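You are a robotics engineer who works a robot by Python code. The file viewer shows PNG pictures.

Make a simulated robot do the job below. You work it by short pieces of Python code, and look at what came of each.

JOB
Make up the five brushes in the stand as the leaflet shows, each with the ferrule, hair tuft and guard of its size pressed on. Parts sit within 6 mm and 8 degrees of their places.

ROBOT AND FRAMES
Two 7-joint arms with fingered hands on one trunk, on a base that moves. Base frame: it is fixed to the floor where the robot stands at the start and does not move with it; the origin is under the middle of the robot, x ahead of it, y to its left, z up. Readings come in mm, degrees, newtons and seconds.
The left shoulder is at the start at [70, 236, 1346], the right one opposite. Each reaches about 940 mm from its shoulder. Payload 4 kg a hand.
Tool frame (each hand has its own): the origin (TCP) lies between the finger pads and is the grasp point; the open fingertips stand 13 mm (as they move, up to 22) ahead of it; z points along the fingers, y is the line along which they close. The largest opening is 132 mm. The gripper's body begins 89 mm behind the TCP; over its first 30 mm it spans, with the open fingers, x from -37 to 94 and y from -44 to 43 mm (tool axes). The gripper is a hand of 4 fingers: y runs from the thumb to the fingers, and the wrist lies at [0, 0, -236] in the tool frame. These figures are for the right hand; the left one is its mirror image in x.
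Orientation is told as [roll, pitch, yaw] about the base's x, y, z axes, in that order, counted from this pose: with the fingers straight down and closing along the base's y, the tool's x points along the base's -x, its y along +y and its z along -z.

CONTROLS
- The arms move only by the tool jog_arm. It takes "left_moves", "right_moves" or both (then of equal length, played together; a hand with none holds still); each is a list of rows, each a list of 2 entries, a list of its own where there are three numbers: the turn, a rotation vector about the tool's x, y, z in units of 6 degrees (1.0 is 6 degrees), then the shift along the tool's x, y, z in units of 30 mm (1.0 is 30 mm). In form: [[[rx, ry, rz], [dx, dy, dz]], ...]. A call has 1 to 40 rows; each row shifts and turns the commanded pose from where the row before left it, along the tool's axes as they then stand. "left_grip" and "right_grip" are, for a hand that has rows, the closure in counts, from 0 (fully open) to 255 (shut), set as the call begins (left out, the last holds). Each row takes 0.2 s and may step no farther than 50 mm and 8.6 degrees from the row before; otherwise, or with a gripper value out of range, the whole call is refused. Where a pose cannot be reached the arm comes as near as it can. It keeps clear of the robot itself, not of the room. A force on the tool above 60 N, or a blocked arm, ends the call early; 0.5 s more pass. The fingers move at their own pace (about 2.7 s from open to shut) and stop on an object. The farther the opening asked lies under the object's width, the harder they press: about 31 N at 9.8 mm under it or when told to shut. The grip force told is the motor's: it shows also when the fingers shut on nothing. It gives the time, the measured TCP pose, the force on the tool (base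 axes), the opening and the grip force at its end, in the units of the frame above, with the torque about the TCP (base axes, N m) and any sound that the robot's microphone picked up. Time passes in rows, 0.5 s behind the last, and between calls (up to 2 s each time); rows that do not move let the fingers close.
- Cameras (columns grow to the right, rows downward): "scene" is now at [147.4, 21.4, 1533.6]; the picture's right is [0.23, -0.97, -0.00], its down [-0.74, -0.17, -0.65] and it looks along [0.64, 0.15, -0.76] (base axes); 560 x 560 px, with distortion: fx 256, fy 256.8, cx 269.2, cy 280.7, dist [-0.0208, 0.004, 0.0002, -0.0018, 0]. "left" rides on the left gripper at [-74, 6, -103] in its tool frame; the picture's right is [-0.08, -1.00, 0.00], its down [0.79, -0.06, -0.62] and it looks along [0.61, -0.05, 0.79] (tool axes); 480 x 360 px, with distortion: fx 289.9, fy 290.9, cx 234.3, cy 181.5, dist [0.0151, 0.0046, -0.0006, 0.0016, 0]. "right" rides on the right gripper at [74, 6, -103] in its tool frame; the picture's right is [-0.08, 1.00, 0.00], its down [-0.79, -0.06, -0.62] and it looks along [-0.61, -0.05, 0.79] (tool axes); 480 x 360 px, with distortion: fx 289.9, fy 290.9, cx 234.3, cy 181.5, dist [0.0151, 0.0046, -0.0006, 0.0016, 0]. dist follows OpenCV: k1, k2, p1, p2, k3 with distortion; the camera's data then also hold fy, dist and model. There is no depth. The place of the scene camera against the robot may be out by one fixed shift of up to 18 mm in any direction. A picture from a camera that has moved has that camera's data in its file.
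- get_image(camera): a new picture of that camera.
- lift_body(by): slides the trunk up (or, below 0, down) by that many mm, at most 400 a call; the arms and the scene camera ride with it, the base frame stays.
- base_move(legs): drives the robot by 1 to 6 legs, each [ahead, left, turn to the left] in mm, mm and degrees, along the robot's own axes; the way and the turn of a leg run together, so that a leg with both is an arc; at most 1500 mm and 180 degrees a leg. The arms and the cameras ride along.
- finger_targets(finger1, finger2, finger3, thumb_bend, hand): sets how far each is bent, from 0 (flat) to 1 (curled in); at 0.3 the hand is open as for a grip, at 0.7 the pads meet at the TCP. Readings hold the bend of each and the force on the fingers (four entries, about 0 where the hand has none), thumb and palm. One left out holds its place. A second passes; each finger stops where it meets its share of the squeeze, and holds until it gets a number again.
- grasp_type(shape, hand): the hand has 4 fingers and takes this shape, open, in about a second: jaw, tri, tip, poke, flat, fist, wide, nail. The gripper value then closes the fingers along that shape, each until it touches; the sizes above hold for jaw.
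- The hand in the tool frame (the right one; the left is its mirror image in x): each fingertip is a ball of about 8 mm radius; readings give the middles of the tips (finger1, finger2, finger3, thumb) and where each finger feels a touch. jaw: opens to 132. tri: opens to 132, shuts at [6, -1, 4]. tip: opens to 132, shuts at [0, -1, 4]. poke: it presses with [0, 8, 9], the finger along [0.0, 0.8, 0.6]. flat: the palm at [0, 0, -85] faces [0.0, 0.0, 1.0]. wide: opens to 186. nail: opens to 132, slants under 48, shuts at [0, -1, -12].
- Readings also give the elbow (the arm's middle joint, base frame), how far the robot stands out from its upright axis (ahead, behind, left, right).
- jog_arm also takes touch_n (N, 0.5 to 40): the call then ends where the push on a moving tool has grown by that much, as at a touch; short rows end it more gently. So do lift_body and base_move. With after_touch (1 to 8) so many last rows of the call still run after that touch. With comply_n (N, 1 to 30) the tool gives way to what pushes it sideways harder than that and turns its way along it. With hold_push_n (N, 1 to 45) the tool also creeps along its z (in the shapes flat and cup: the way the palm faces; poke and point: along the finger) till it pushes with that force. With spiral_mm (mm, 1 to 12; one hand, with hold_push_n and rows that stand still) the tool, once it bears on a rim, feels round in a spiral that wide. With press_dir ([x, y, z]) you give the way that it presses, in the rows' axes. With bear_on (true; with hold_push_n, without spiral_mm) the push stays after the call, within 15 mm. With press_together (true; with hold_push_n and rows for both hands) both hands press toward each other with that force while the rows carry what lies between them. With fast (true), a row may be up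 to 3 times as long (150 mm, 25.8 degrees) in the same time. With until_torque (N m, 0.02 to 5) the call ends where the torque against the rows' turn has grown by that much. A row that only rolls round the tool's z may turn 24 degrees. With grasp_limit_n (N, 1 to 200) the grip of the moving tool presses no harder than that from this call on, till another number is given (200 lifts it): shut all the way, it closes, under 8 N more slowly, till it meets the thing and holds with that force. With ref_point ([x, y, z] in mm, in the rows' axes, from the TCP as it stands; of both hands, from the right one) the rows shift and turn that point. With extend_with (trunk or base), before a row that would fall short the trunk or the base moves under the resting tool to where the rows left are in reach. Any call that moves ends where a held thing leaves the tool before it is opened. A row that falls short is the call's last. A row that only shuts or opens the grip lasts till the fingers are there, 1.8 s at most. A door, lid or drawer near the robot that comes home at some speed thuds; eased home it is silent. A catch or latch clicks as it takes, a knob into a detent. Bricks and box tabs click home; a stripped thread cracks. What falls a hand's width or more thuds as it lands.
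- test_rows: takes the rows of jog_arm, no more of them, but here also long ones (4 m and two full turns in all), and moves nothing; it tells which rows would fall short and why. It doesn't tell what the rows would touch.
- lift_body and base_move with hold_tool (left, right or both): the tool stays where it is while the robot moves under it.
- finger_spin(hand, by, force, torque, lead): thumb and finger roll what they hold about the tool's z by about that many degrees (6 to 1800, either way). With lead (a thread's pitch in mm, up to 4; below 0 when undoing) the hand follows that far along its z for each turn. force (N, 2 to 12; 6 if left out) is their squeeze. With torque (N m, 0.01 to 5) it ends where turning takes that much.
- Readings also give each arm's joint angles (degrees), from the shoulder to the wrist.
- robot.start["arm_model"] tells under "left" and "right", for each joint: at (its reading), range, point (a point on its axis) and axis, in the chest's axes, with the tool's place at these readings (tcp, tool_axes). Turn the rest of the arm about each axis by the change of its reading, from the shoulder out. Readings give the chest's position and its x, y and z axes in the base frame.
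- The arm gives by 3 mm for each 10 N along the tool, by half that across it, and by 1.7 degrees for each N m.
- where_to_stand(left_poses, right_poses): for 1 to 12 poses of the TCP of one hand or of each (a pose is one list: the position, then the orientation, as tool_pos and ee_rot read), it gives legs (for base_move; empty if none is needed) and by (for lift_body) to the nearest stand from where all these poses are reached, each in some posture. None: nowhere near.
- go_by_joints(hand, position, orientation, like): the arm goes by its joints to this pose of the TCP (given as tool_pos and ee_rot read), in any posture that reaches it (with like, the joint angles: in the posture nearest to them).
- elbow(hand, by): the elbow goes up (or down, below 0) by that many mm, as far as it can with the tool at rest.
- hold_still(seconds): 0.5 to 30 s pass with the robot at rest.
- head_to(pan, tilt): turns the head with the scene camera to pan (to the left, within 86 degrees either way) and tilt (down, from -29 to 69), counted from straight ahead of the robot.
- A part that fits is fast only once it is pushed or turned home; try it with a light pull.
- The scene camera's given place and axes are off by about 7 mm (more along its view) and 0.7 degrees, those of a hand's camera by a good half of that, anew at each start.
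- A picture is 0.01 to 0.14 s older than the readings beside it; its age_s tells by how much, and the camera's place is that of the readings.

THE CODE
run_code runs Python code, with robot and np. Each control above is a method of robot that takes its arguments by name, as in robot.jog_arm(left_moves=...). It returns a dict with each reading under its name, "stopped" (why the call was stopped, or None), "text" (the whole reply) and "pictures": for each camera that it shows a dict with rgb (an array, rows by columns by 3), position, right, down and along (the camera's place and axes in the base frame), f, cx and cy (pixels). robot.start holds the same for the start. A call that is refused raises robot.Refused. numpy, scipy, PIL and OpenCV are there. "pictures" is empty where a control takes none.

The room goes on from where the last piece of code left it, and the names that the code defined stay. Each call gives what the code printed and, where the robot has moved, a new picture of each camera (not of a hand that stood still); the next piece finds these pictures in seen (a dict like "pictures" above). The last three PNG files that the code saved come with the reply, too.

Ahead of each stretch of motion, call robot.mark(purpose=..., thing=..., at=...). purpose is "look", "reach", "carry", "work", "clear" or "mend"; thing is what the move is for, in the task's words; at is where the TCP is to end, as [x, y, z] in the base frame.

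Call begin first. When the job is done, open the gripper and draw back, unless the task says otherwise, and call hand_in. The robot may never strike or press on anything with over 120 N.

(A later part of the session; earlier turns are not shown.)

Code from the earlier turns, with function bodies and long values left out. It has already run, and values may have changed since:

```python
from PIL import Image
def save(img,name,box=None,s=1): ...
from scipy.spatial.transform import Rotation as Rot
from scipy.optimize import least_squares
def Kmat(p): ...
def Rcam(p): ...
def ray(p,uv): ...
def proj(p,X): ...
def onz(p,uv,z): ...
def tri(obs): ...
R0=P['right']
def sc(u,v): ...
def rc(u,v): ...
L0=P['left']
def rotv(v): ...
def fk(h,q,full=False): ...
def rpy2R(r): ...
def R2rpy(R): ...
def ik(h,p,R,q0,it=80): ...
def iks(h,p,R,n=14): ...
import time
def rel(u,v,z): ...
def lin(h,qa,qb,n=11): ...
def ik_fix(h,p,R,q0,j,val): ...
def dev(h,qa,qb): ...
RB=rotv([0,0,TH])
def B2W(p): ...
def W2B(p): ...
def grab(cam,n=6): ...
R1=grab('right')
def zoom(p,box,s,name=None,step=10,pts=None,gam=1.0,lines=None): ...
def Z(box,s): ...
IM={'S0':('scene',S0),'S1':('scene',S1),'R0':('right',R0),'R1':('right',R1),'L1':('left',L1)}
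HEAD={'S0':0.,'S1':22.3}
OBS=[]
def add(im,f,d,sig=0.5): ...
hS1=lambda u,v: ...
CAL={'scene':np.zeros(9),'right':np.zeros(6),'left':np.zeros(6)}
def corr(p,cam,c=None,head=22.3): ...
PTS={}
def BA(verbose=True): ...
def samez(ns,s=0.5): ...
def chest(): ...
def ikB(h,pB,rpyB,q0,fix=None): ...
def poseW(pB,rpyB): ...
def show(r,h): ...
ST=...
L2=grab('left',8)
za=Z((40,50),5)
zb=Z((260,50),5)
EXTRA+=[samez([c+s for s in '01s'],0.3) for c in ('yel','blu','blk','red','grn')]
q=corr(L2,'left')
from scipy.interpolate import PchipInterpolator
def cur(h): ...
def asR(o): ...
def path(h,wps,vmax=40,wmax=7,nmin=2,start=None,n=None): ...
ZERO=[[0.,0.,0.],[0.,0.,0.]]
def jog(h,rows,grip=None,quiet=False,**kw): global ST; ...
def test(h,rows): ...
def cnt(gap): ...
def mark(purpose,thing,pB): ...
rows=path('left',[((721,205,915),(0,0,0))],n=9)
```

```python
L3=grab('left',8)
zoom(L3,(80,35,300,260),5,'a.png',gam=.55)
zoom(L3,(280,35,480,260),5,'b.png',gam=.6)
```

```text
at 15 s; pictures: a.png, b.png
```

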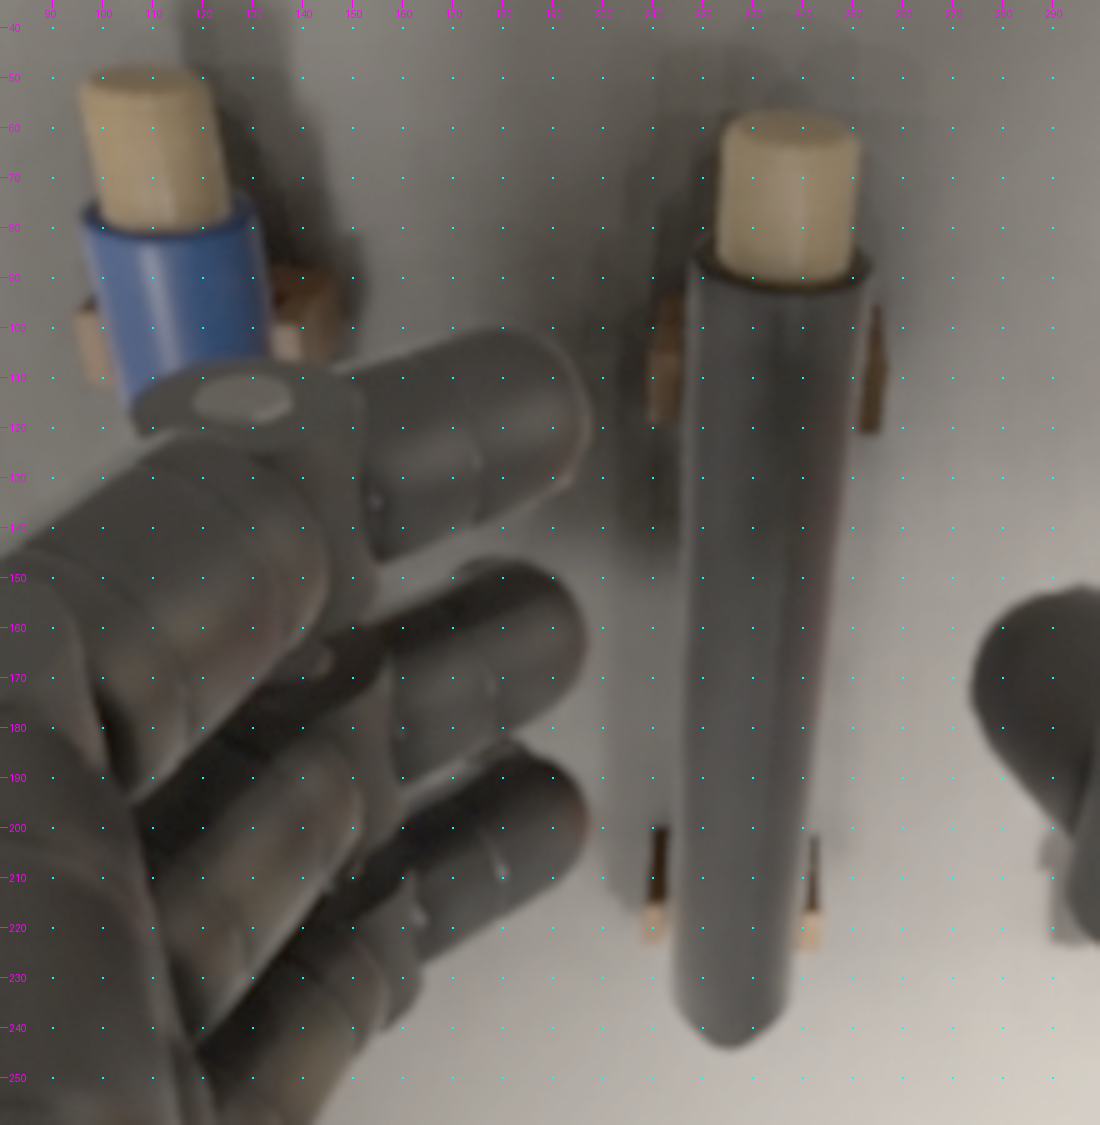

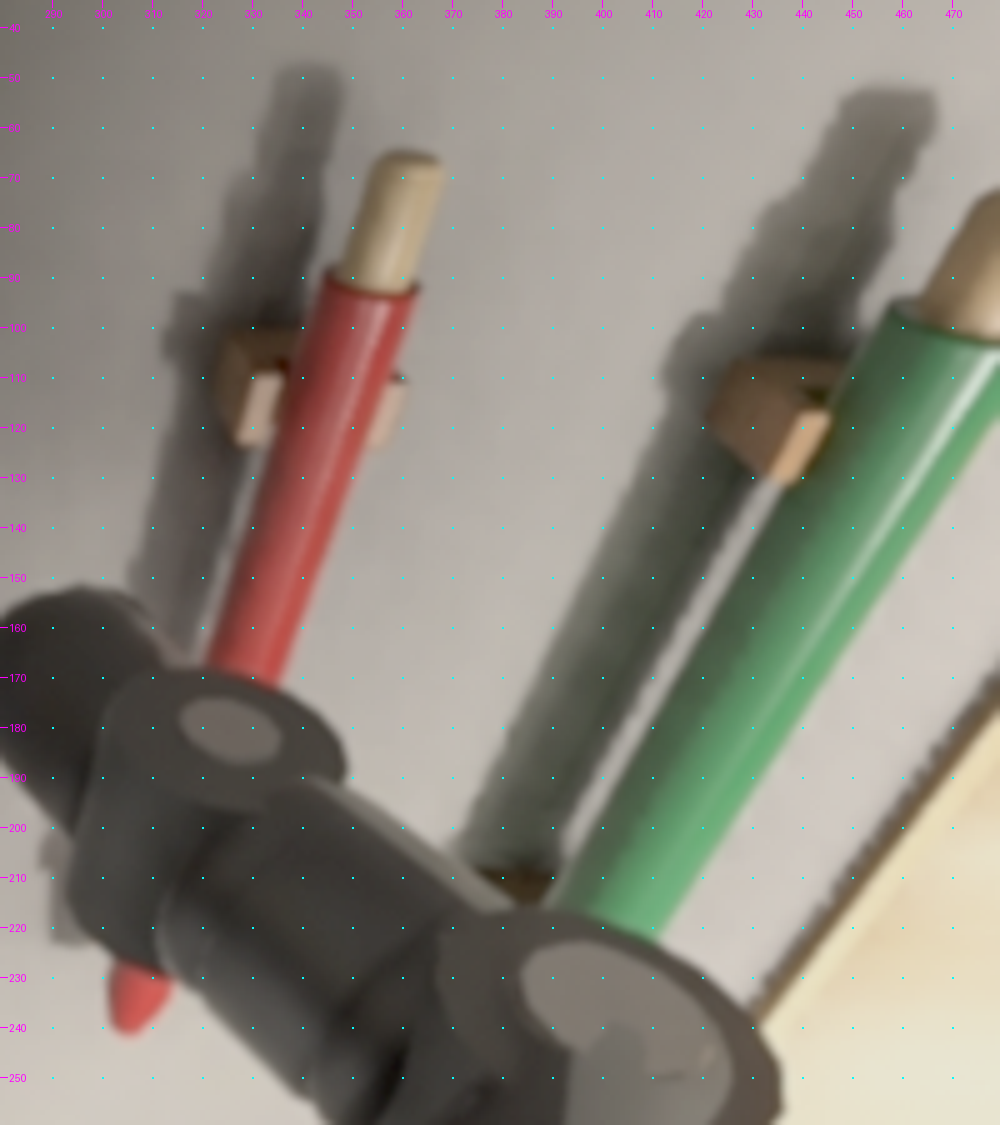

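```python
IM['L3']=('left',L3)
zc_=Z((80,35),5);zd=Z((280,35),5)
add('L3',zc_,{'blu1':(145,80),'blk1':(791,129),'blus':(166,208),'blks':(781,263),'eKnL':(655,922),'eKnR':(809,931),'eKfL':(665,388),'eKfR':(873,397)},0.6)
add('L3',zd,{'red1':(408,160),'reds':(372,281),'eRfL':(259,409),'eGfL':(800,447)},0.6)
add('L2',za,{'eKfL':(882,311),'eKfR':(1028,320),'eKnL':(858,817),'eKnR':(991,826)},0.6)
add('L2',zb,{'eRfL':(200,340),'eGfL':(580,364)},0.6)
for n in BA(): 
    if n[:3] in('yel','blu','blk','red','grn') or n[0] in 'hLe': print(n,W2B(PTS[n]))
def tipsW(h,st=None):
    st=st or ST
    return np.array(st[h+'_tool_pos'])+np.array(st[h+'_fingertips'])@rpy2R(st[h+'_ee_rot']).T
def sphere_outline(q,C,r,n=24):
    d=C-q['position'];D=np.linalg.norm(d);d/=D;a=np.cross(d,[0.3,0.5,0.8]);a/=np.linalg.norm(a);b=np.cross(d,a)
    t=np.linspace(0,2*np.pi,n+1);rr=r*np.sqrt(1-(r/D)**2)
    return proj(q,C-d*r*r/D+rr*(np.outer(np.cos(t),a)+np.outer(np.sin(t),b)))
q=corr(L3,'left')
zoom(L3,(130,80,330,240),6,'a.png',gam=.55,lines=[sphere_outline(q,c,8) for c in tipsW('left')])
```

```text
S1 rms 0.26 []
R1 rms 0.45 []
R0 rms 0.17 []
S0 rms 0.45 [('RtBR', [-2.0, 0.0])]
L1 rms 0.62 []
L2 rms 0.16 []
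L3 rms 0.14 []
scene [3.68, 4.14, -4.38, -0.15, 0.32, -0.51, 1.61, -4.85, -7.94]
right [0.64, 3.28, -4.57, -0.21, 0.21, -0.02]
left [-0.67, 1.78, -8.51, -0.56, 0.35, -0.06]
LtFR [539.8  34.6 864.4]
blk0 [631.2 204.  888.3]
blk1 [757.6 205.5 888.3]
blks [745.4 205.4 888.4]
blu0 [630.5 263.6 886.5]
blu1 [756.6 264.1 886.5]
blus [745.2 264.4 886.5]
eGfL [731.9  94.6 884.9]
eKfL [730.6 216.3 886.6]
eKfR [731.  194.6 886. ]
eKnL [651.7 215.3 886.8]
eKnR [651.5 193.9 886.8]
eRfL [731.2 152.7 882.8]
grn0 [631.4  83.2 884.1]
grn1 [758.9  85.3 884. ]
grns [747.   85.1 884. ]
h1 [ 630.5 -125.2  903.6]
h2 [ 628.4 -181.9  903.6]
h3 [ 626.4 -238.2  903.6]
h4 [ 624.3 -295.3  903.6]
h5 [ 622.8 -351.4  903.6]
red0 [631.4 144.1 883.2]
red1 [757.7 146.1 883.2]
reds [746.  145.6 883.2]
yel0 [628.5 321.9 888.7]
yel1 [755.1 321.4 888.7]
at 15 s; pictures: a.png
```

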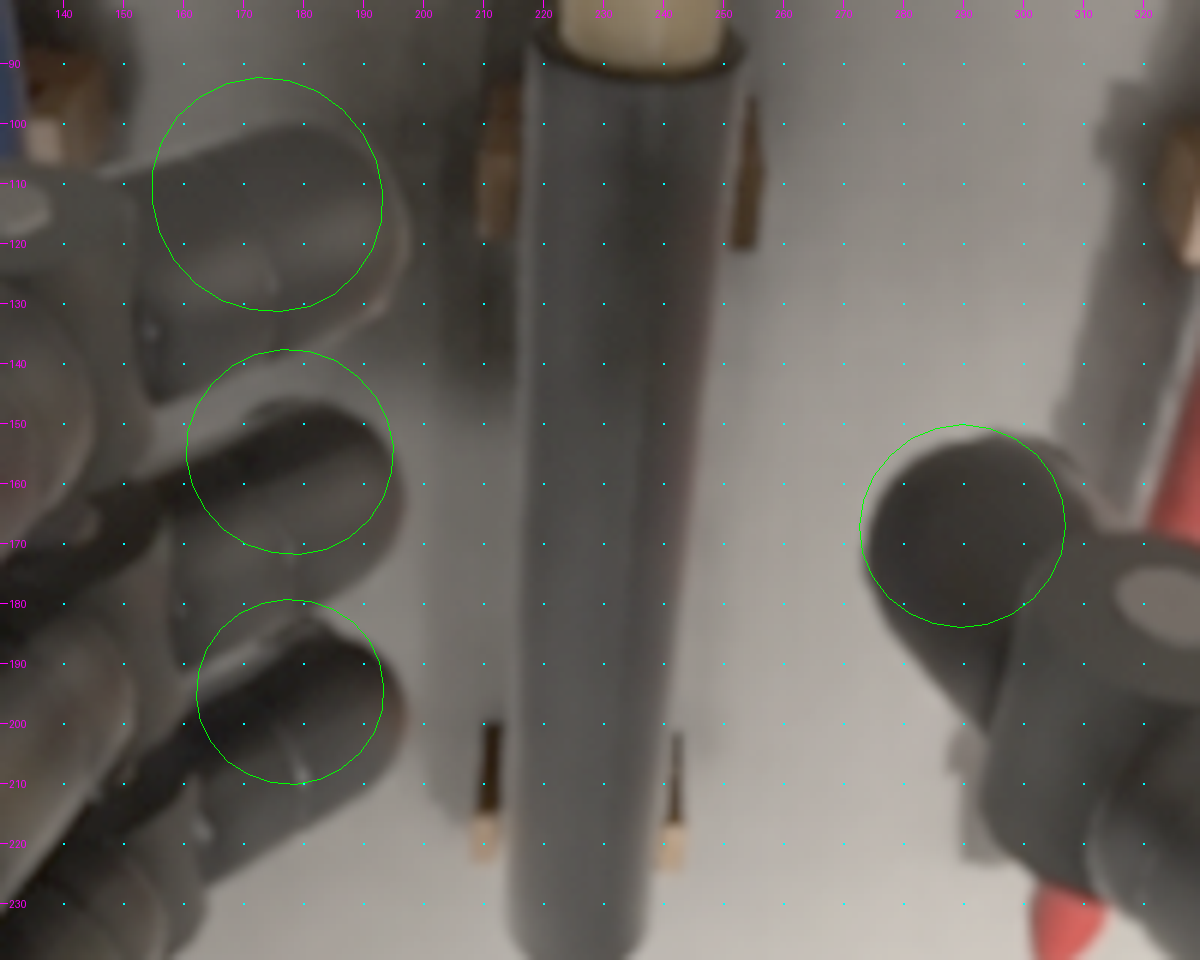

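```python
CAMN={'left':(np.array([-74,6,-103.]),[-0.08,-1,0],[0.79,-0.06,-0.62],[0.61,-0.05,0.79]),'right':(np.array([74,6,-103.]),)}
st0=robot.start
def toolcam(h,p,st):
    Rt=rpy2R(st[h+'_ee_rot']);q=dict(p);q['position']=Rt.T@(p['position']-np.array(st[h+'_tool_pos']))
    for k in('right','down','along'): q[k]=Rt.T@p[k]
    return q
TC={'left':toolcam('left',L0,st0),'right':toolcam('right',R0,st0)}
for h in TC: print(h,TC[h]['position'].round(2).tolist(),Rcam(TC[h]).T.round(4).tolist())
t=toolcam('left',L3,ST);print(t['position'].round(2).tolist(),Rcam(t).T.round(4).tolist())
tipsopen={'left':np.array([[-23,74,5],[0,74,5],[23,74,5],[0,-76,4.]]),'right':np.array([[23,74,5],[0,74,5],[-23,74,5],[0,-76,4.]])}
ims=[]
for h,p in(('left',L2),('right',R1)):
    q=corr(TC[h],h);ls=[sphere_outline(q,c,8) for c in tipsopen[h]]
    bx=[(20,80,120,230),(350,140,450,230)] if h=='left' else [(10,140,110,230),(340,70,440,230)]
    ims.append([zoom(p,b,6,gam=.55,lines=ls) for b in bx])
def hcat(L,name=None):
    W=sum(i.width for i in L);H=max(i.height for i in L);o=Image.new('RGB',(W,H));x=0
    for i in L:o.paste(i,(x,0));x+=i.width
    if name:o.save(name)
    return o
hcat(ims[0],'a.png');hcat(ims[1],'b.png')
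```

```text
left [-75.11, 5.39, -102.11] [[-0.0766, -0.9971, 0.0028], [0.784, -0.062, -0.6177], [0.6161, -0.0451, 0.7864]]
right [73.62, 7.1, -102.33] [[-0.0778, 0.997, 0.0001], [-0.7868, -0.0613, -0.6142], [-0.6123, -0.0479, 0.7892]]
[-74.81, 4.75, -101.53] [[-0.0762, -0.9971, -0.0004], [0.7843, -0.0597, -0.6175], [0.6157, -0.0474, 0.7865]]
at 15 s; pictures: a.png, b.png
```

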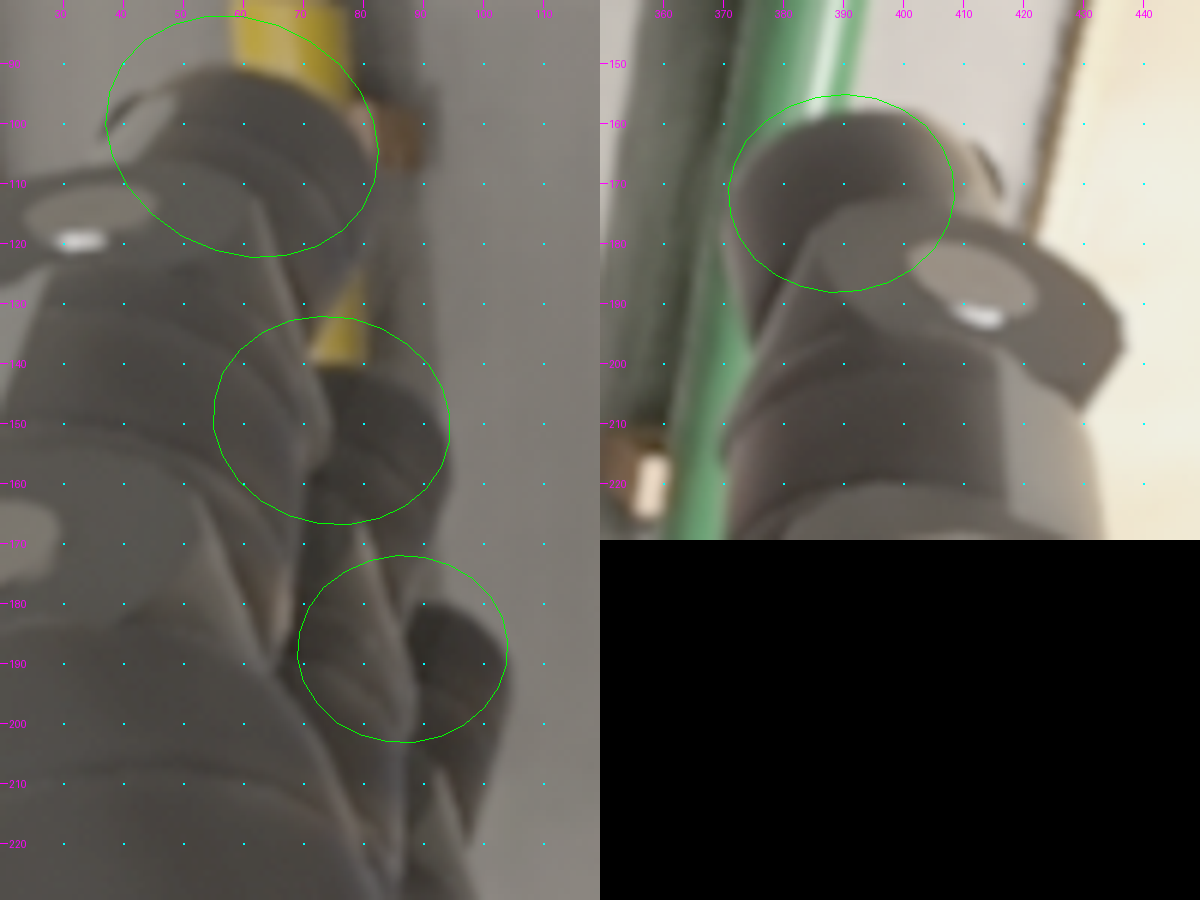

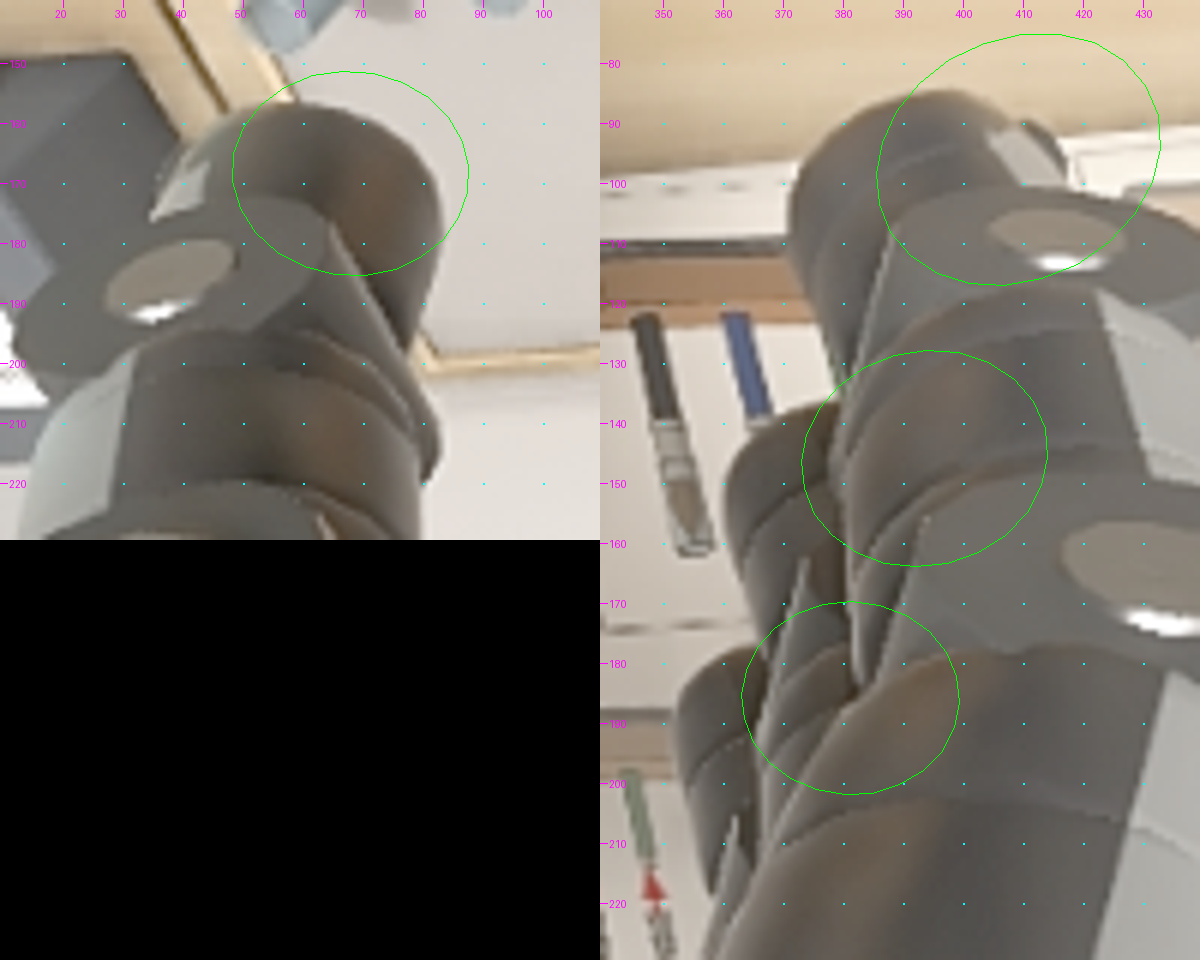

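```python
TCn={}
for h,sx in(('left',-1),('right',1)):
    t=dict(TC[h]);t['position']=np.array([74.*sx,6,-103.])
    al=-t['position']+np.array([0,0,0.]);
    Rm=np.array([[-0.0771,0.997*sx,0],[-0.7855*sx,-0.061,-0.616],[-0.6145*sx,-0.0475,0.7876]]).T
    t['right'],t['down'],t['along']=Rm.T;TCn[h]=t
def edge(h,C,i,side):
    o=sphere_outline(corr(TCn[h],h,C[h]),tipsopen[h][i],8,48)[:,0];return o.max() if side>0 else o.min()
EXTRA+=[lambda D,C:np.array([edge('left',C,0,1)-82.5,edge('left',C,1,1)-94.5,edge('left',C,2,1)-104.5,edge('left',C,3,-1)-371,
      edge('right',C,3,1)-83.3,edge('right',C,0,-1)-371,edge('right',C,1,-1)-360.3,edge('right',C,2,-1)-352])/1.2]
DP={}
def corr2(im,C=None,d=None):
    cam,p=IM[im];q=corr(p,cam,None if C is None else C[cam],HEAD.get(im,22.3))
    d=DP.get(im,np.zeros(6)) if d is None else d
    q['position']=q['position']+d[:3];R2=rotv(np.radians(d[3:]))@np.array([q['right'],q['down'],q['along']]).T
    q['right'],q['down'],q['along']=R2.T;return q
def BA(verbose=True):
    names=sorted({o[1] for o in OBS if sum(1 for q in OBS if q[1]==o[1])>1})
    X0=np.array([PTS[n] if n in PTS else tri([(corr2(o[0]),o[2]) for o in OBS if o[1]==n])[0] for n in names])
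    idx={n:i for i,n in enumerate(names)};by={}
    for o in OBS:
        if o[1] in idx: by.setdefault(o[0],[]).append(o)
    ims=list(by);m=21+6*len(ims)
    pre={im:([idx[o[1]] for o in os],np.array([o[2] for o in os]),np.array([o[3] for o in os])[:,None]) for im,os in by.items()}
    def unpack(x): return {'scene':x[:9],'right':x[9:15],'left':x[15:21]},x[21:m].reshape(-1,6),x[m:].reshape(-1,3)
    def f(x,rep=False):
        C,dp,X=unpack(x);res=[]
        for k,im in enumerate(ims):
            ii,uv,sg=pre[im];e=proj(corr2(im,C,dp[k]),X[ii])-uv
            if rep: print(im,'rms',np.sqrt((e**2).mean()).round(2),dp[k].round(2).tolist(),[(o[1],ee.round(1).tolist()) for o,ee in zip(by[im],e) if np.abs(ee).max()>2.5*o[3]])
            res.append((e/sg).ravel())
        res+= [C['scene']/np.array([4,4,10,.5,.5,.5,10,10,10]),C['right']/np.array([2.5,2.5,7,.3,.3,.3]),C['left']/np.array([2.5,2.5,7,.3,.3,.3]),(dp/np.array([.5,.5,.5,.1,.1,.1])).ravel()]
        D={n:X[i] for n,i in idx.items()}
        for g in EXTRA: res.append(np.atleast_1d(g(D,C)))
        return np.concatenate(res)
    r=least_squares(f,np.r_[CAL['scene'],CAL['right'],CAL['left'],np.ravel([DP.get(i,np.zeros(6)) for i in ims]),X0.ravel()],loss='soft_l1',f_scale=2,max_nfev=25,ftol=1e-5)
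    C,dp,X=unpack(r.x);CAL.update({k:v.copy() for k,v in C.items()});PTS.update({n:X[i] for n,i in idx.items()});DP.update({im:dp[k] for k,im in enumerate(ims)})
    if verbose:
        f(r.x,True)
        for k in CAL: print(k,CAL[k].round(2).tolist())
    return names
t0=time.time()
for n in BA(): print(n,W2B(PTS[n]),end='; ')
print(time.time()-t0)
```

```text
S1 rms 0.25 [-0.11, 0.04, -0.01, 0.01, 0.01, 0.01] []
R1 rms 0.41 [0.14, -0.02, 0.04, -0.01, -0.03, -0.01] []
R0 rms 0.17 [-0.01, 0.04, -0.04, 0.02, -0.0, 0.0] []
S0 rms 0.43 [0.09, -0.08, -0.01, -0.04, -0.01, -0.01] [('RtBR', [-2.2, 0.2])]
L1 rms 0.49 [-0.19, 0.04, 0.02, 0.01, 0.06, -0.02] []
L2 rms 0.1 [0.07, -0.26, -0.02, -0.03, -0.02, -0.02] []
L3 rms 0.08 [0.02, 0.24, 0.01, 0.03, -0.0, 0.01] []
scene [2.16, 2.67, -1.95, -0.03, 0.54, -0.53, -0.59, -0.48, -10.96]
right [5.87, 2.55, -7.62, -0.21, 0.17, 0.1]
left [0.89, 2.66, -8.32, -0.38, -0.11, 0.01]
LtFR [540.1  36.  867.9]; RtBR [ 991.8 -744.4  867.8]; RtFL [ 530.1 -405.8  867.9]; RtFR [ 533.6 -743.5  867.9]; blk0 [631.3 204.  888.7]; blk1 [757.3 205.2 888.6]; blks [745.2 205.1 888.7]; blu0 [630.6 263.5 886.9]; blu1 [756.7 263.9 886.8]; blus [745.2 264.2 886.8]; eGfL [731.2  94.7 884.7]; eKfL [730.4 216.1 886.7]; eKfR [730.7 194.4 886.1]; eKnL [651.5 215.4 886.8]; eKnR [651.3 194.  886.8]; eRfL [730.7 152.6 882.8]; fA [ 608.2 -453.3  909.8]; fB [ 608.3 -512.8  900.7]; fC [ 609.8 -573.9  905.2]; fD [ 611.6 -635.   910.5]; fE [ 610.4 -694.6  901.5]; gA [ 816.1 -451.5  931.5]; gB [ 817.5 -512.1  921.3]; gC [ 817.7 -571.8  914.1]; gD [ 817.9 -631.9  918. ]; gE [ 819.4 -692.7  923.8]; grn0 [631.7  84.5 885.1]; grn1 [758.   85.9 885.1]; grns [746.2  85.8 885.1]; h1 [ 628.7 -122.5  908.1]; h2 [ 626.6 -178.6  908.1]; h3 [ 624.6 -234.3  908.1]; h4 [ 622.5 -290.8  908.1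]; h5 [ 621.  -346.2  908.1]; mBR [ 669.8 -386.   870.2]; mFL [579.9 -83.6 870. ]; mFR [ 568.8 -381.5  870.1]; red0 [631.5 144.4 883.6]; red1 [757.3 146.  883.6]; reds [745.6 145.6 883.6]; sBR [ 647.1 -374.7  908. ]; sFR [ 591.5 -372.1  908.1]; tA [ 706.5 -451.9  915.2]; tB [ 707.1 -511.6  922.5]; tC [ 707.8 -571.9  910.8]; tD [ 708.8 -632.2  917.5]; tE [ 708.1 -691.1  906.2]; yel0 [629.  321.1 889.1]; yel1 [755.2 321.2 889.1]; 9.986318588256836
at 15 s; pictures: none, as the robot has not moved
```

```python
def toolB(h,p,d=None):
    d=np.zeros(6) if d is None else d
    Rc=rotv(np.radians(d[3:]))@Rcam(p);Rt=Rc@Rcam(TCn[h]).T
    return W2B(p['position']+d[:3]-Rt@TCn[h]['position']),RB.T@Rt
pt,Rt=toolB('left',L3,DP['L3']);print(pt,R2rpy(Rt),cur('left')[0])
p0=(pt*2+cur('left')[0])/3
rows=path('left',[((719.1,205.8,893.8),(0,0,0.4))],start=(p0,Rt),vmax=8)
jog('left',rows,touch_n=5)
L4=grab('left',4)
zoom(L4,(130,60,330,280),5,'a.png',gam=.55)
```

```text
[719.5 204.2 915.9] [-0.   0.2 -0.1] [718.8 205.2 917.2]
left t 16.8 stop None B [720.1 207.1 893.9] [-0.1 -0.3  0.4] F [-0.3 -0.1  0. ] T [0.02, -0.02, 0.0] gap 37.3 gf 0.0 q [14.2, 3.5, 10.0, 89.9, 4.3, -104.2, 76.1]
at 17 s; pictures: scene, left, a.png
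```

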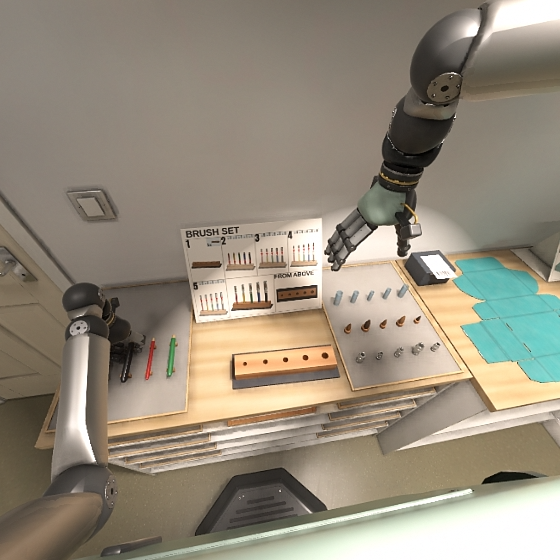

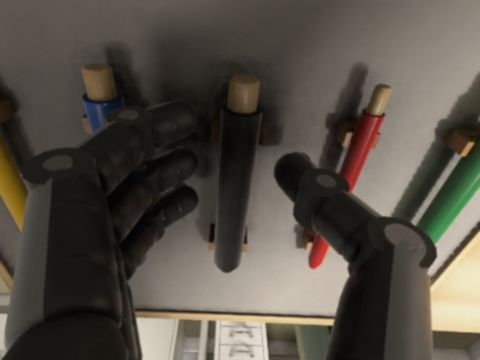

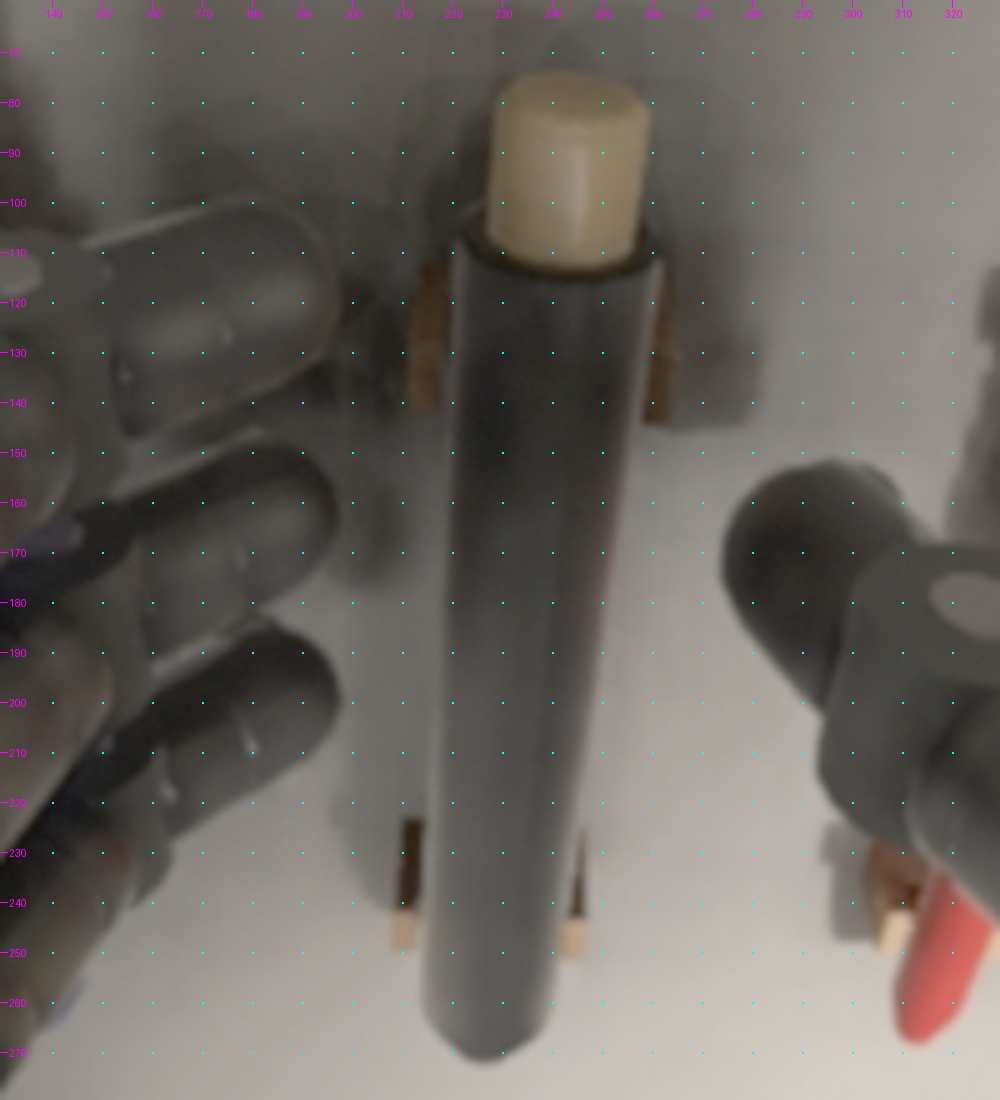

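```python
IM['L4']=('left',L4);ze=Z((130,60),5)
add('L4',ze,{'blk1':(571,97),'blks':(559,248),'eKnL':(405,930),'eKnR':(574,938),'eKfL':(426,370),'eKfR':(660,378)},0.7)
BA()
pt,Rt=toolB('left',L4,DP['L4']);print(pt,R2rpy(Rt))
for n in('blk0','blks','eKfL','eKfR','eKnL'): print(n,W2B(PTS[n]),Rt.T@(W2B(PTS[n])-pt))
```

```text
S1 rms 0.25 [-0.11, 0.04, -0.01, 0.01, 0.0, 0.01] []
R1 rms 0.41 [0.16, -0.03, 0.04, -0.01, -0.04, -0.01] []
R0 rms 0.17 [-0.01, 0.04, -0.06, 0.02, 0.0, -0.0] []
S0 rms 0.43 [0.08, -0.08, -0.01, -0.04, -0.01, -0.01] [('RtBR', [-2.2, 0.3])]
L1 rms 0.53 [-0.23, 0.02, 0.03, 0.0, 0.08, -0.02] []
L2 rms 0.13 [0.21, -0.22, -0.03, -0.03, -0.04, -0.02] []
L3 rms 0.17 [0.63, 0.45, -0.19, 0.05, -0.05, 0.01] []
L4 rms 0.35 [-0.84, -0.19, 0.23, -0.02, 0.06, -0.01] []
scene [1.94, 2.68, -1.74, -0.01, 0.57, -0.54, -0.63, -0.45, -11.14]
right [5.95, 2.72, -7.58, -0.22, 0.14, 0.09]
left [0.81, 2.7, -8.18, -0.25, -0.1, 0.05]
[721.3 206.4 894.2] [-0.1 -0.2  0.3]
blk0 [631.8 204.  887.8] [89.5 -1.8  6. ]
blks [745.8 205.1 887.9] [-24.5  -1.5   6.4]
eKfL [731.  216.2 885. ] [-9.8  9.7  9.2]
eKfR [731.3 194.2 884.1] [ -9.9 -12.3  10.1]
eKnL [652.  215.5 885.7] [69.3  9.5  8.2]
at 17 s; pictures: none, as the robot has not moved
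```

```python
rows=[[[0,0,0],[1.5/30,-0.5/30,0.8/30]]]+[ZERO]*4
jog('left',rows,grip=255,grasp_limit_n=22)
print(ST['text'])
```

```text
left t 18.3 stop None B [718.3 207.6 893.6] [-0.1 -0.3  0.4] F [ 0.3 -0.1  1. ] T [0.0, 0.0, 0.05] gap 11.7 gf 15.6 q [14.1, 3.4, 10.0, 90.1, 4.3, -104.1, 76.0]
t: 18.3
left_tool_pos: [582.6, 468.7, 893.6]
left_ee_rot: [-0.1, -0.3, 23.1]
left_contact_force: [0.3, 0.0, 1.0]
left_mean force: [0.13, 0.27, 0.26]
left_ft_torque: [0.0, 0.0, 0.05]
left_finger_gap: 11.7
left_finger_force: 15.6
left_shape: jaw
left_bend: [0.66, 0.66, 0.66, 0.66]
left_finger forces: [0.6, 0.7, 0.4, 0.1, 1.9, 0.0]
left_fingertips: [[-23.0, 14.3, 6.3], [0.5, 14.6, 6.2], [22.3, 14.8, 4.9], [0.0, -17.7, 4.2]]
left_touch: [[-23.9, 7.4, 7.4], [0.1, 7.2, 6.7], [22.6, 7.6, 6.5], [-0.6, -9.8, 8.0]]
left_joint angles: [14.1, 3.4, 10.0, 90.1, 4.3, -104.1, 76.0]
left_elbow: [283.2, 269.6, 1071.5]
right_tool_pos: [770.7, -101.1, 1233.7]
right_ee_rot: [0.0, 0.2, 22.2]
right_contact_force: [-0.5, -0.6, -0.2]
right_mean force: [0.09, 0.08, -0.19]
right_ft_torque: [0.0, -0.04, 0.01]
right_finger_gap: 131.7
right_finger_force: 0.1
right_shape: jaw
right_bend: [0.3, 0.3, 0.3, 0.3]
right_finger forces: [0.0, 0.0, 0.1, 0.1, 0.0, 0.1]
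right_fingertips: [[23.0, 74.4, 5.1], [-0.5, 73.6, 5.0], [-22.9, 74.5, 4.9], [-0.1, -75.5, 3.9]]
right_joint angles: [-38.3, 139.8, 44.9, 111.9, -69.3, 31.6, 62.2]
right_elbow: [623.4, -350.3, 1605.5]
left joints allow a turn about the tool's z of: [300.0, -140.0]
trunk travel left (down, up): [-880.0, 60.0]
robot x, y, heading: [212.3, -40.1, 22.3]
stands out: [637.0, 288.0, 386.0, 526.0]
chest position: [217.1, -40.3, 1400.4]
chest axes: [[0.9248, 0.3805, -0.0031], [-0.3805, 0.9248, 0.0002], [0.0029, 0.001, 1.0]]
head pan, tilt: [-8.0, 48.1]
at 18 s; pictures: scene, left
```

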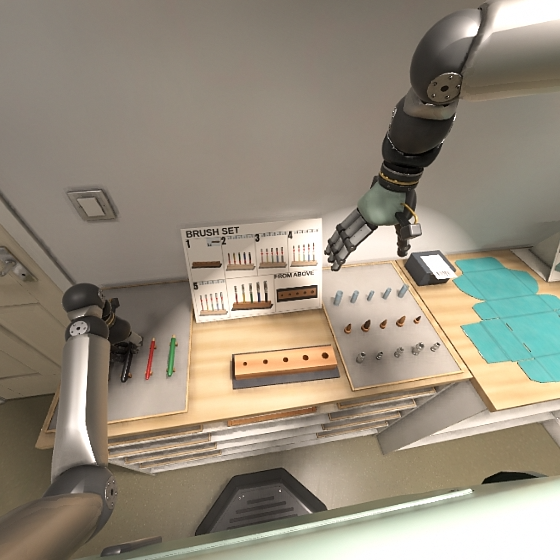

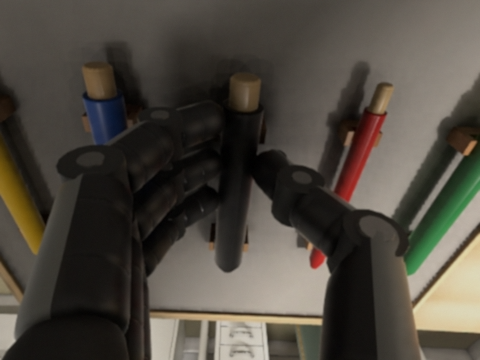

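```python
def tcp_for(ptB,rpy,off): return np.array(ptB,float)-asR(rpy)@np.array(off,float)
H={i:W2B(PTS['h%d'%i]) for i in range(1,6)}
def carry_rows(i,yaw,off,above=12):
    p,R=cur('left');o=(0,-90,yaw)
    end=tcp_for(H[i]+[0,0,above],o,off)
    mid=np.array([0.6*p[0]+0.4*end[0],0.72*p[1]+0.28*end[1],1005])
    pre=end+np.array([0,0.22*(p[1]-end[1]),24])
    return end,path('left',[(p+[0,0,10],R,1.2),(p+[-2,-2,36],(0,-5,0),1.3),(mid,(0,-50,yaw*.35)),(pre,(0,-87,yaw*.9)),(end,o,3)],vmax=42,wmax=7.5)
end,rows=carry_rows(5,-42,(87,-1.5,6.5))
print(len(rows));test('left',rows)
mark("carry","black handle",end+[0,0,-45])
jog('left',[ZERO]+rows)
print(ST['left_finger forces'],ST['left_fingertips'],ST.get('left_touch'),end)
```

```text
21
left hand would fall short: row 8, 9, 10, 11, 12, 13, 14, 15, 16, 17, 18, 19, 20, 21 (row 8: the arm would meet the robot's body; short by 10.0 mm and 3.0 degrees; another posture of the arm reaches the last pose; with extend_with the robot looks for a place from which the rows are in reach)
left fingertips at the last pose, as now bent (base frame): [[712.0, -67.0, 1029.0], [712.0, -67.0, 1006.0], [711.0, -67.0, 983.0], [700.0, -96.0, 1006.0]]
left t 20.8 stop stopped in row 6 (left hand): the held thing left the tool; the commanded pose is now the measured one B [718.3 205.9 911.4] [ 0.1 -2.  -0.2] F [-0.1 -0.2  0.1] T [0.01, -0.0, -0.02] gap 2.3 gf 18.9 q [16.1, 13.4, -8.7, 90.2, 51.2, -109.2, 46.1]
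[0.0, 0.1, 0.1, 0.1, 0.0, 0.0] [[-22.6, 0.1, 1.9], [0.6, 7.8, 5.2], [22.8, -0.2, 2.1], [0.3, -2.9, -1.4]] None [ 617.5 -341.  1006.9]
at 21 s; pictures: scene, left
```

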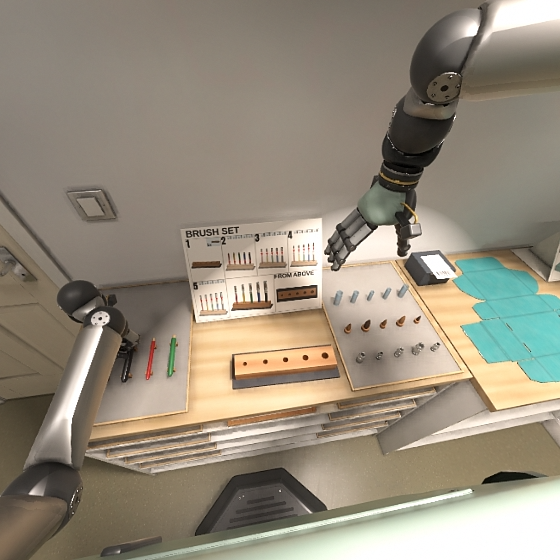

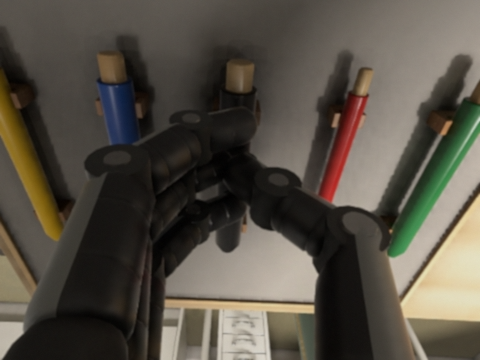

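```python
def onplane(q,uv,n,d0):
    o,d=ray(q,uv);n=np.array(n,float);return o+d*(d0-o@n)/(d@n)
tl=corr(TCn['left'],'left')
for n,uv,x in(('f1 dip',(128,114),-32),('f1 pip',(57,163),-33),('th ip',(325,180.5),-9),('th mp',(405,238),-11)): print(n,onplane(tl,uv,(1,0,0),x))
L5=grab('left',4);q=corr(L5,'left')
zoom(L5,(130,40,330,280),4,'a.png',gam=.55,pts=proj(q,[PTS[n] for n in('blk1','blks','blk0','eKfR')]))
print(ST['text'])
for name,wps in {'a':[((718,206,925),(0,-15,0)),((705,150,990),(0,-55,-12)),((640,-150,1030),(0,-88,-35)),(end,(0,-90,-42))],
 'b':[((725,206,925),(0,-15,0)),((730,180,990),(0,-60,-12)),((680,-100,1030),(0,-90,-40)),(end,(0,-90,-42))],
 'c':[((725,206,925),(0,-15,0)),((730,180,990),(0,-60,-20)),((680,-100,1030),(0,-90,-55)),(end,(0,-90,-60))]}.items():
    print(name);test('left',path('left',wps))
```

```text
f1 dip [-32.   37.7 -21.2]
f1 pip [-33.   45.9 -52.2]
th ip [ -9.  -35.6 -20.7]
th mp [-11.  -52.8 -50.5]
t: 20.8
left_tool_pos: [583.2, 467.2, 911.4]
left_ee_rot: [0.1, -2.0, 22.5]
left_contact_force: [0.0, -0.2, 0.1]
left_ft_torque: [0.01, 0.0, -0.02]
left_finger_gap: 2.3
left_finger_force: 18.9
left_shape: jaw
left_bend: [0.74, 0.7, 0.74, 0.72]
left_finger forces: [0.0, 0.1, 0.1, 0.1, 0.0, 0.0]
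left_fingertips: [[-22.6, 0.1, 1.9], [0.6, 7.8, 5.2], [22.8, -0.2, 2.1], [0.3, -2.9, -1.4]]
left_joint angles: [16.1, 13.4, -8.7, 90.2, 51.2, -109.2, 46.1]
left_elbow: [272.2, 317.9, 1084.3]
right_tool_pos: [771.9, -99.8, 1234.4]
right_ee_rot: [0.0, 0.2, 22.2]
right_contact_force: [0.0, 1.1, -0.3]
right_ft_torque: [0.0, 0.02, 0.02]
right_finger_gap: 131.7
right_finger_force: 0.1
right_shape: jaw
right_bend: [0.3, 0.3, 0.3, 0.3]
right_finger forces: [0.1, 0.1, 0.0, 0.0, 0.1, 0.0]
right_fingertips: [[23.0, 74.4, 5.1], [-0.5, 73.6, 5.0], [-22.9, 74.5, 4.9], [-0.1, -75.5, 3.9]]
right_joint angles: [-38.4, 139.9, 44.9, 111.8, -69.4, 31.7, 62.2]
right_elbow: [623.4, -350.3, 1605.5]
left joints allow a turn about the tool's z of: [290.0, -140.0]
trunk travel left (down, up): [-880.0, 60.0]
robot x, y, heading: [212.3, -40.2, 22.3]
stands out: [632.0, 288.0, 383.0, 526.0]
chest position: [217.6, -39.5, 1400.9]
chest axes: [[0.9248, 0.3804, -0.0037], [-0.3804, 0.9248, 0.0003], [0.0035, 0.0011, 1.0]]
head pan, tilt: [-8.0, 48.1]
stopped in row 6 (left hand): the held thing left the tool; the commanded pose is now the measured one
a
every row is in reach
left fingertips at the last pose, as now bent (base frame): [[703.0, -78.0, 1032.0], [708.0, -72.0, 1009.0], [703.0, -78.0, 986.0], [699.0, -80.0, 1009.0]]
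b
every row is in reach
left fingertips at the last pose, as now bent (base frame): [[703.0, -78.0, 1032.0], [709.0, -71.0, 1009.0], [703.0, -78.0, 986.0], [700.0, -79.0, 1009.0]]
c
every row is in reach
left fingertips at the last pose, as now bent (base frame): [[703.0, -79.0, 1032.0], [710.0, -74.0, 1009.0], [703.0, -79.0, 986.0], [699.0, -79.0, 1009.0]]
at 21 s; pictures: scene, a.png
```

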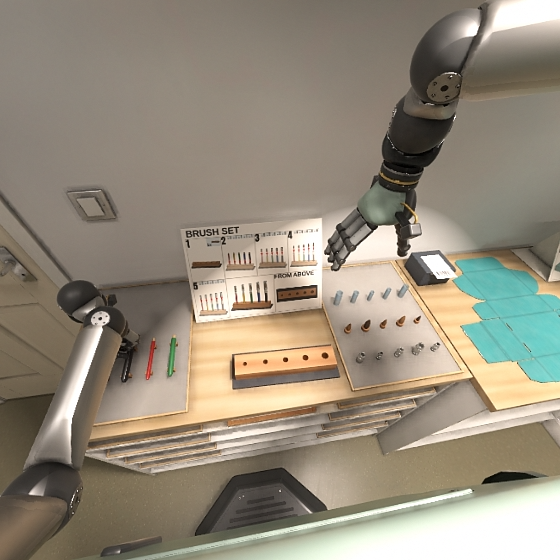

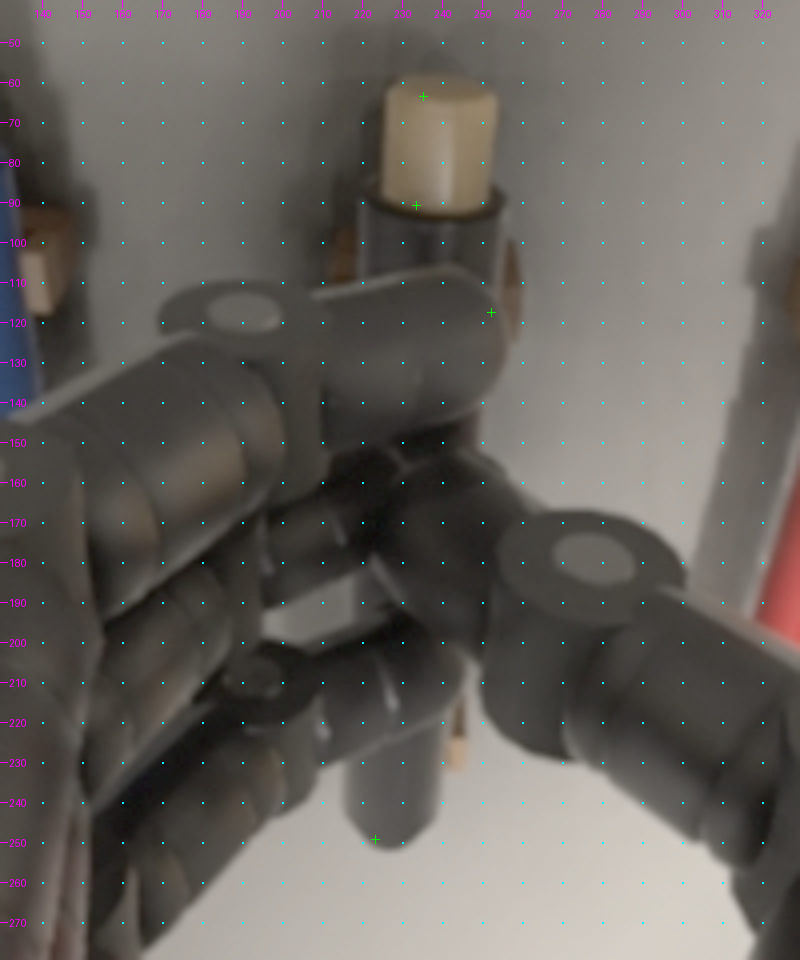

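```python
def locate(h,p,obs,sp=1.5,sr=0.15,sig=0.7):
    q0=corr(p,h);X=np.array([PTS[n] if isinstance(n,str) else n for n,_ in obs]);uv=np.array([u for _,u in obs])
    def f(d):
        q=dict(q0);q['position']=q0['position']+d[:3];q['right'],q['down'],q['along']=(rotv(np.radians(d[3:]))@Rcam(q0)).T
        return np.r_[((proj(q,X)-uv)/sig).ravel(),d[:3]/sp,d[3:]/sr]
    r=least_squares(f,np.zeros(6));print('dp',W2B(r.x[:3]),r.x[3:].round(2).tolist(),'res',np.abs(r.fun[:-6]*sig).max().round(1))
    return toolB(h,p,r.x),r.x
zf=Z((130,40),4)
(pt,Rt),d=locate('left',L5,[('blk1',zf(441,91)),('blks',zf(436,198)),('eKnR',zf(457,753))]);print(pt,R2rpy(Rt))
mark("mend","black handle",(719.6,206.2,889.3))
rows=[ZERO]*2+path('left',[((719.6,206.2,889.3),(0,0,0.3))],start=(pt,Rt),vmax=6)
jog('left',rows,grip=cnt(36),touch_n=5)
L6=grab('left',4)
zoom(L6,(130,60,330,290),4,'a.png',gam=.55)
```

```text
dp [-0.9  1.9 -0.3] [0.05, 0.02, -0.09] res 0.6
[719.3 205.3 911.9] [ 0.1 -2.  -0.1]
left t 23.3 stop None B [718.  207.5 891.6] [-0.2 -0.1  0.2] F [-0.2  0.1 -0.6] T [0.01, -0.0, 0.0] gap 35.5 gf 0.0 q [16.9, 11.4, -7.1, 85.4, 50.6, -106.9, 44.9]
at 23 s; pictures: scene, left, a.png
```

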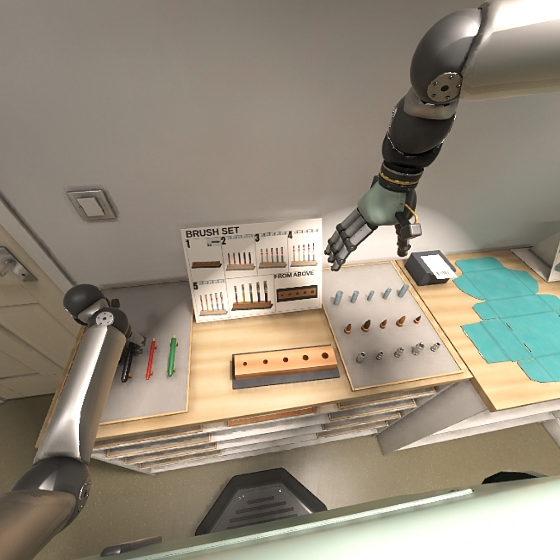

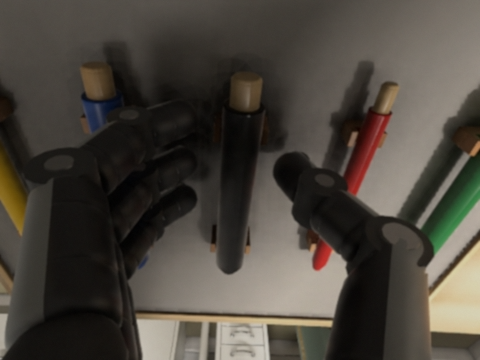

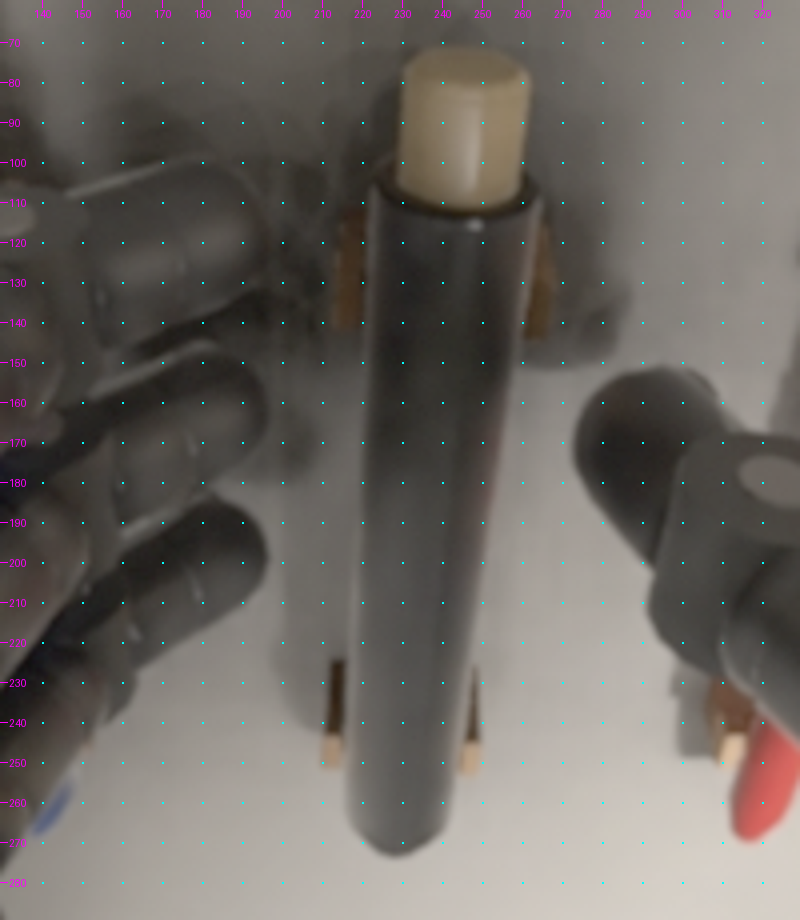

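```python
zg=Z((130,60),4)
(pt,Rt),d=locate('left',L6,[('blk1',zg(467,67)),('blks',zg(457,188)),('eKnR',zg(470,758)),('eKnL',zg(332,751)),('eKfR',zg(539,305)),('eKfL',zg(348,296))]);print(pt,R2rpy(Rt))
print(toolB('left',L6)[0])
for n in('blk0','blks','eKfL','eKfR','eKnL'): print(n,W2B(PTS[n]),Rt.T@(W2B(PTS[n])-pt))
```

```text
dp [-0.3  0.4 -0.1] [0.01, 0.01, -0.08] res 0.6
[719.  207.3 890.7] [-0.  -0.1  0.1]
[719.3 206.8 890.8]
blk0 [631.8 204.  887.8] [87.2 -3.   2.7]
blks [745.8 205.1 887.9] [-26.9  -2.3   2.8]
eKfL [731.  216.2 885. ] [-12.1   8.9   5.7]
eKfR [731.3 194.2 884.1] [-12.3 -13.1   6.6]
eKnL [652.  215.5 885.7] [67.   8.4  4.8]
at 23 s; pictures: none, as the robot has not moved
```

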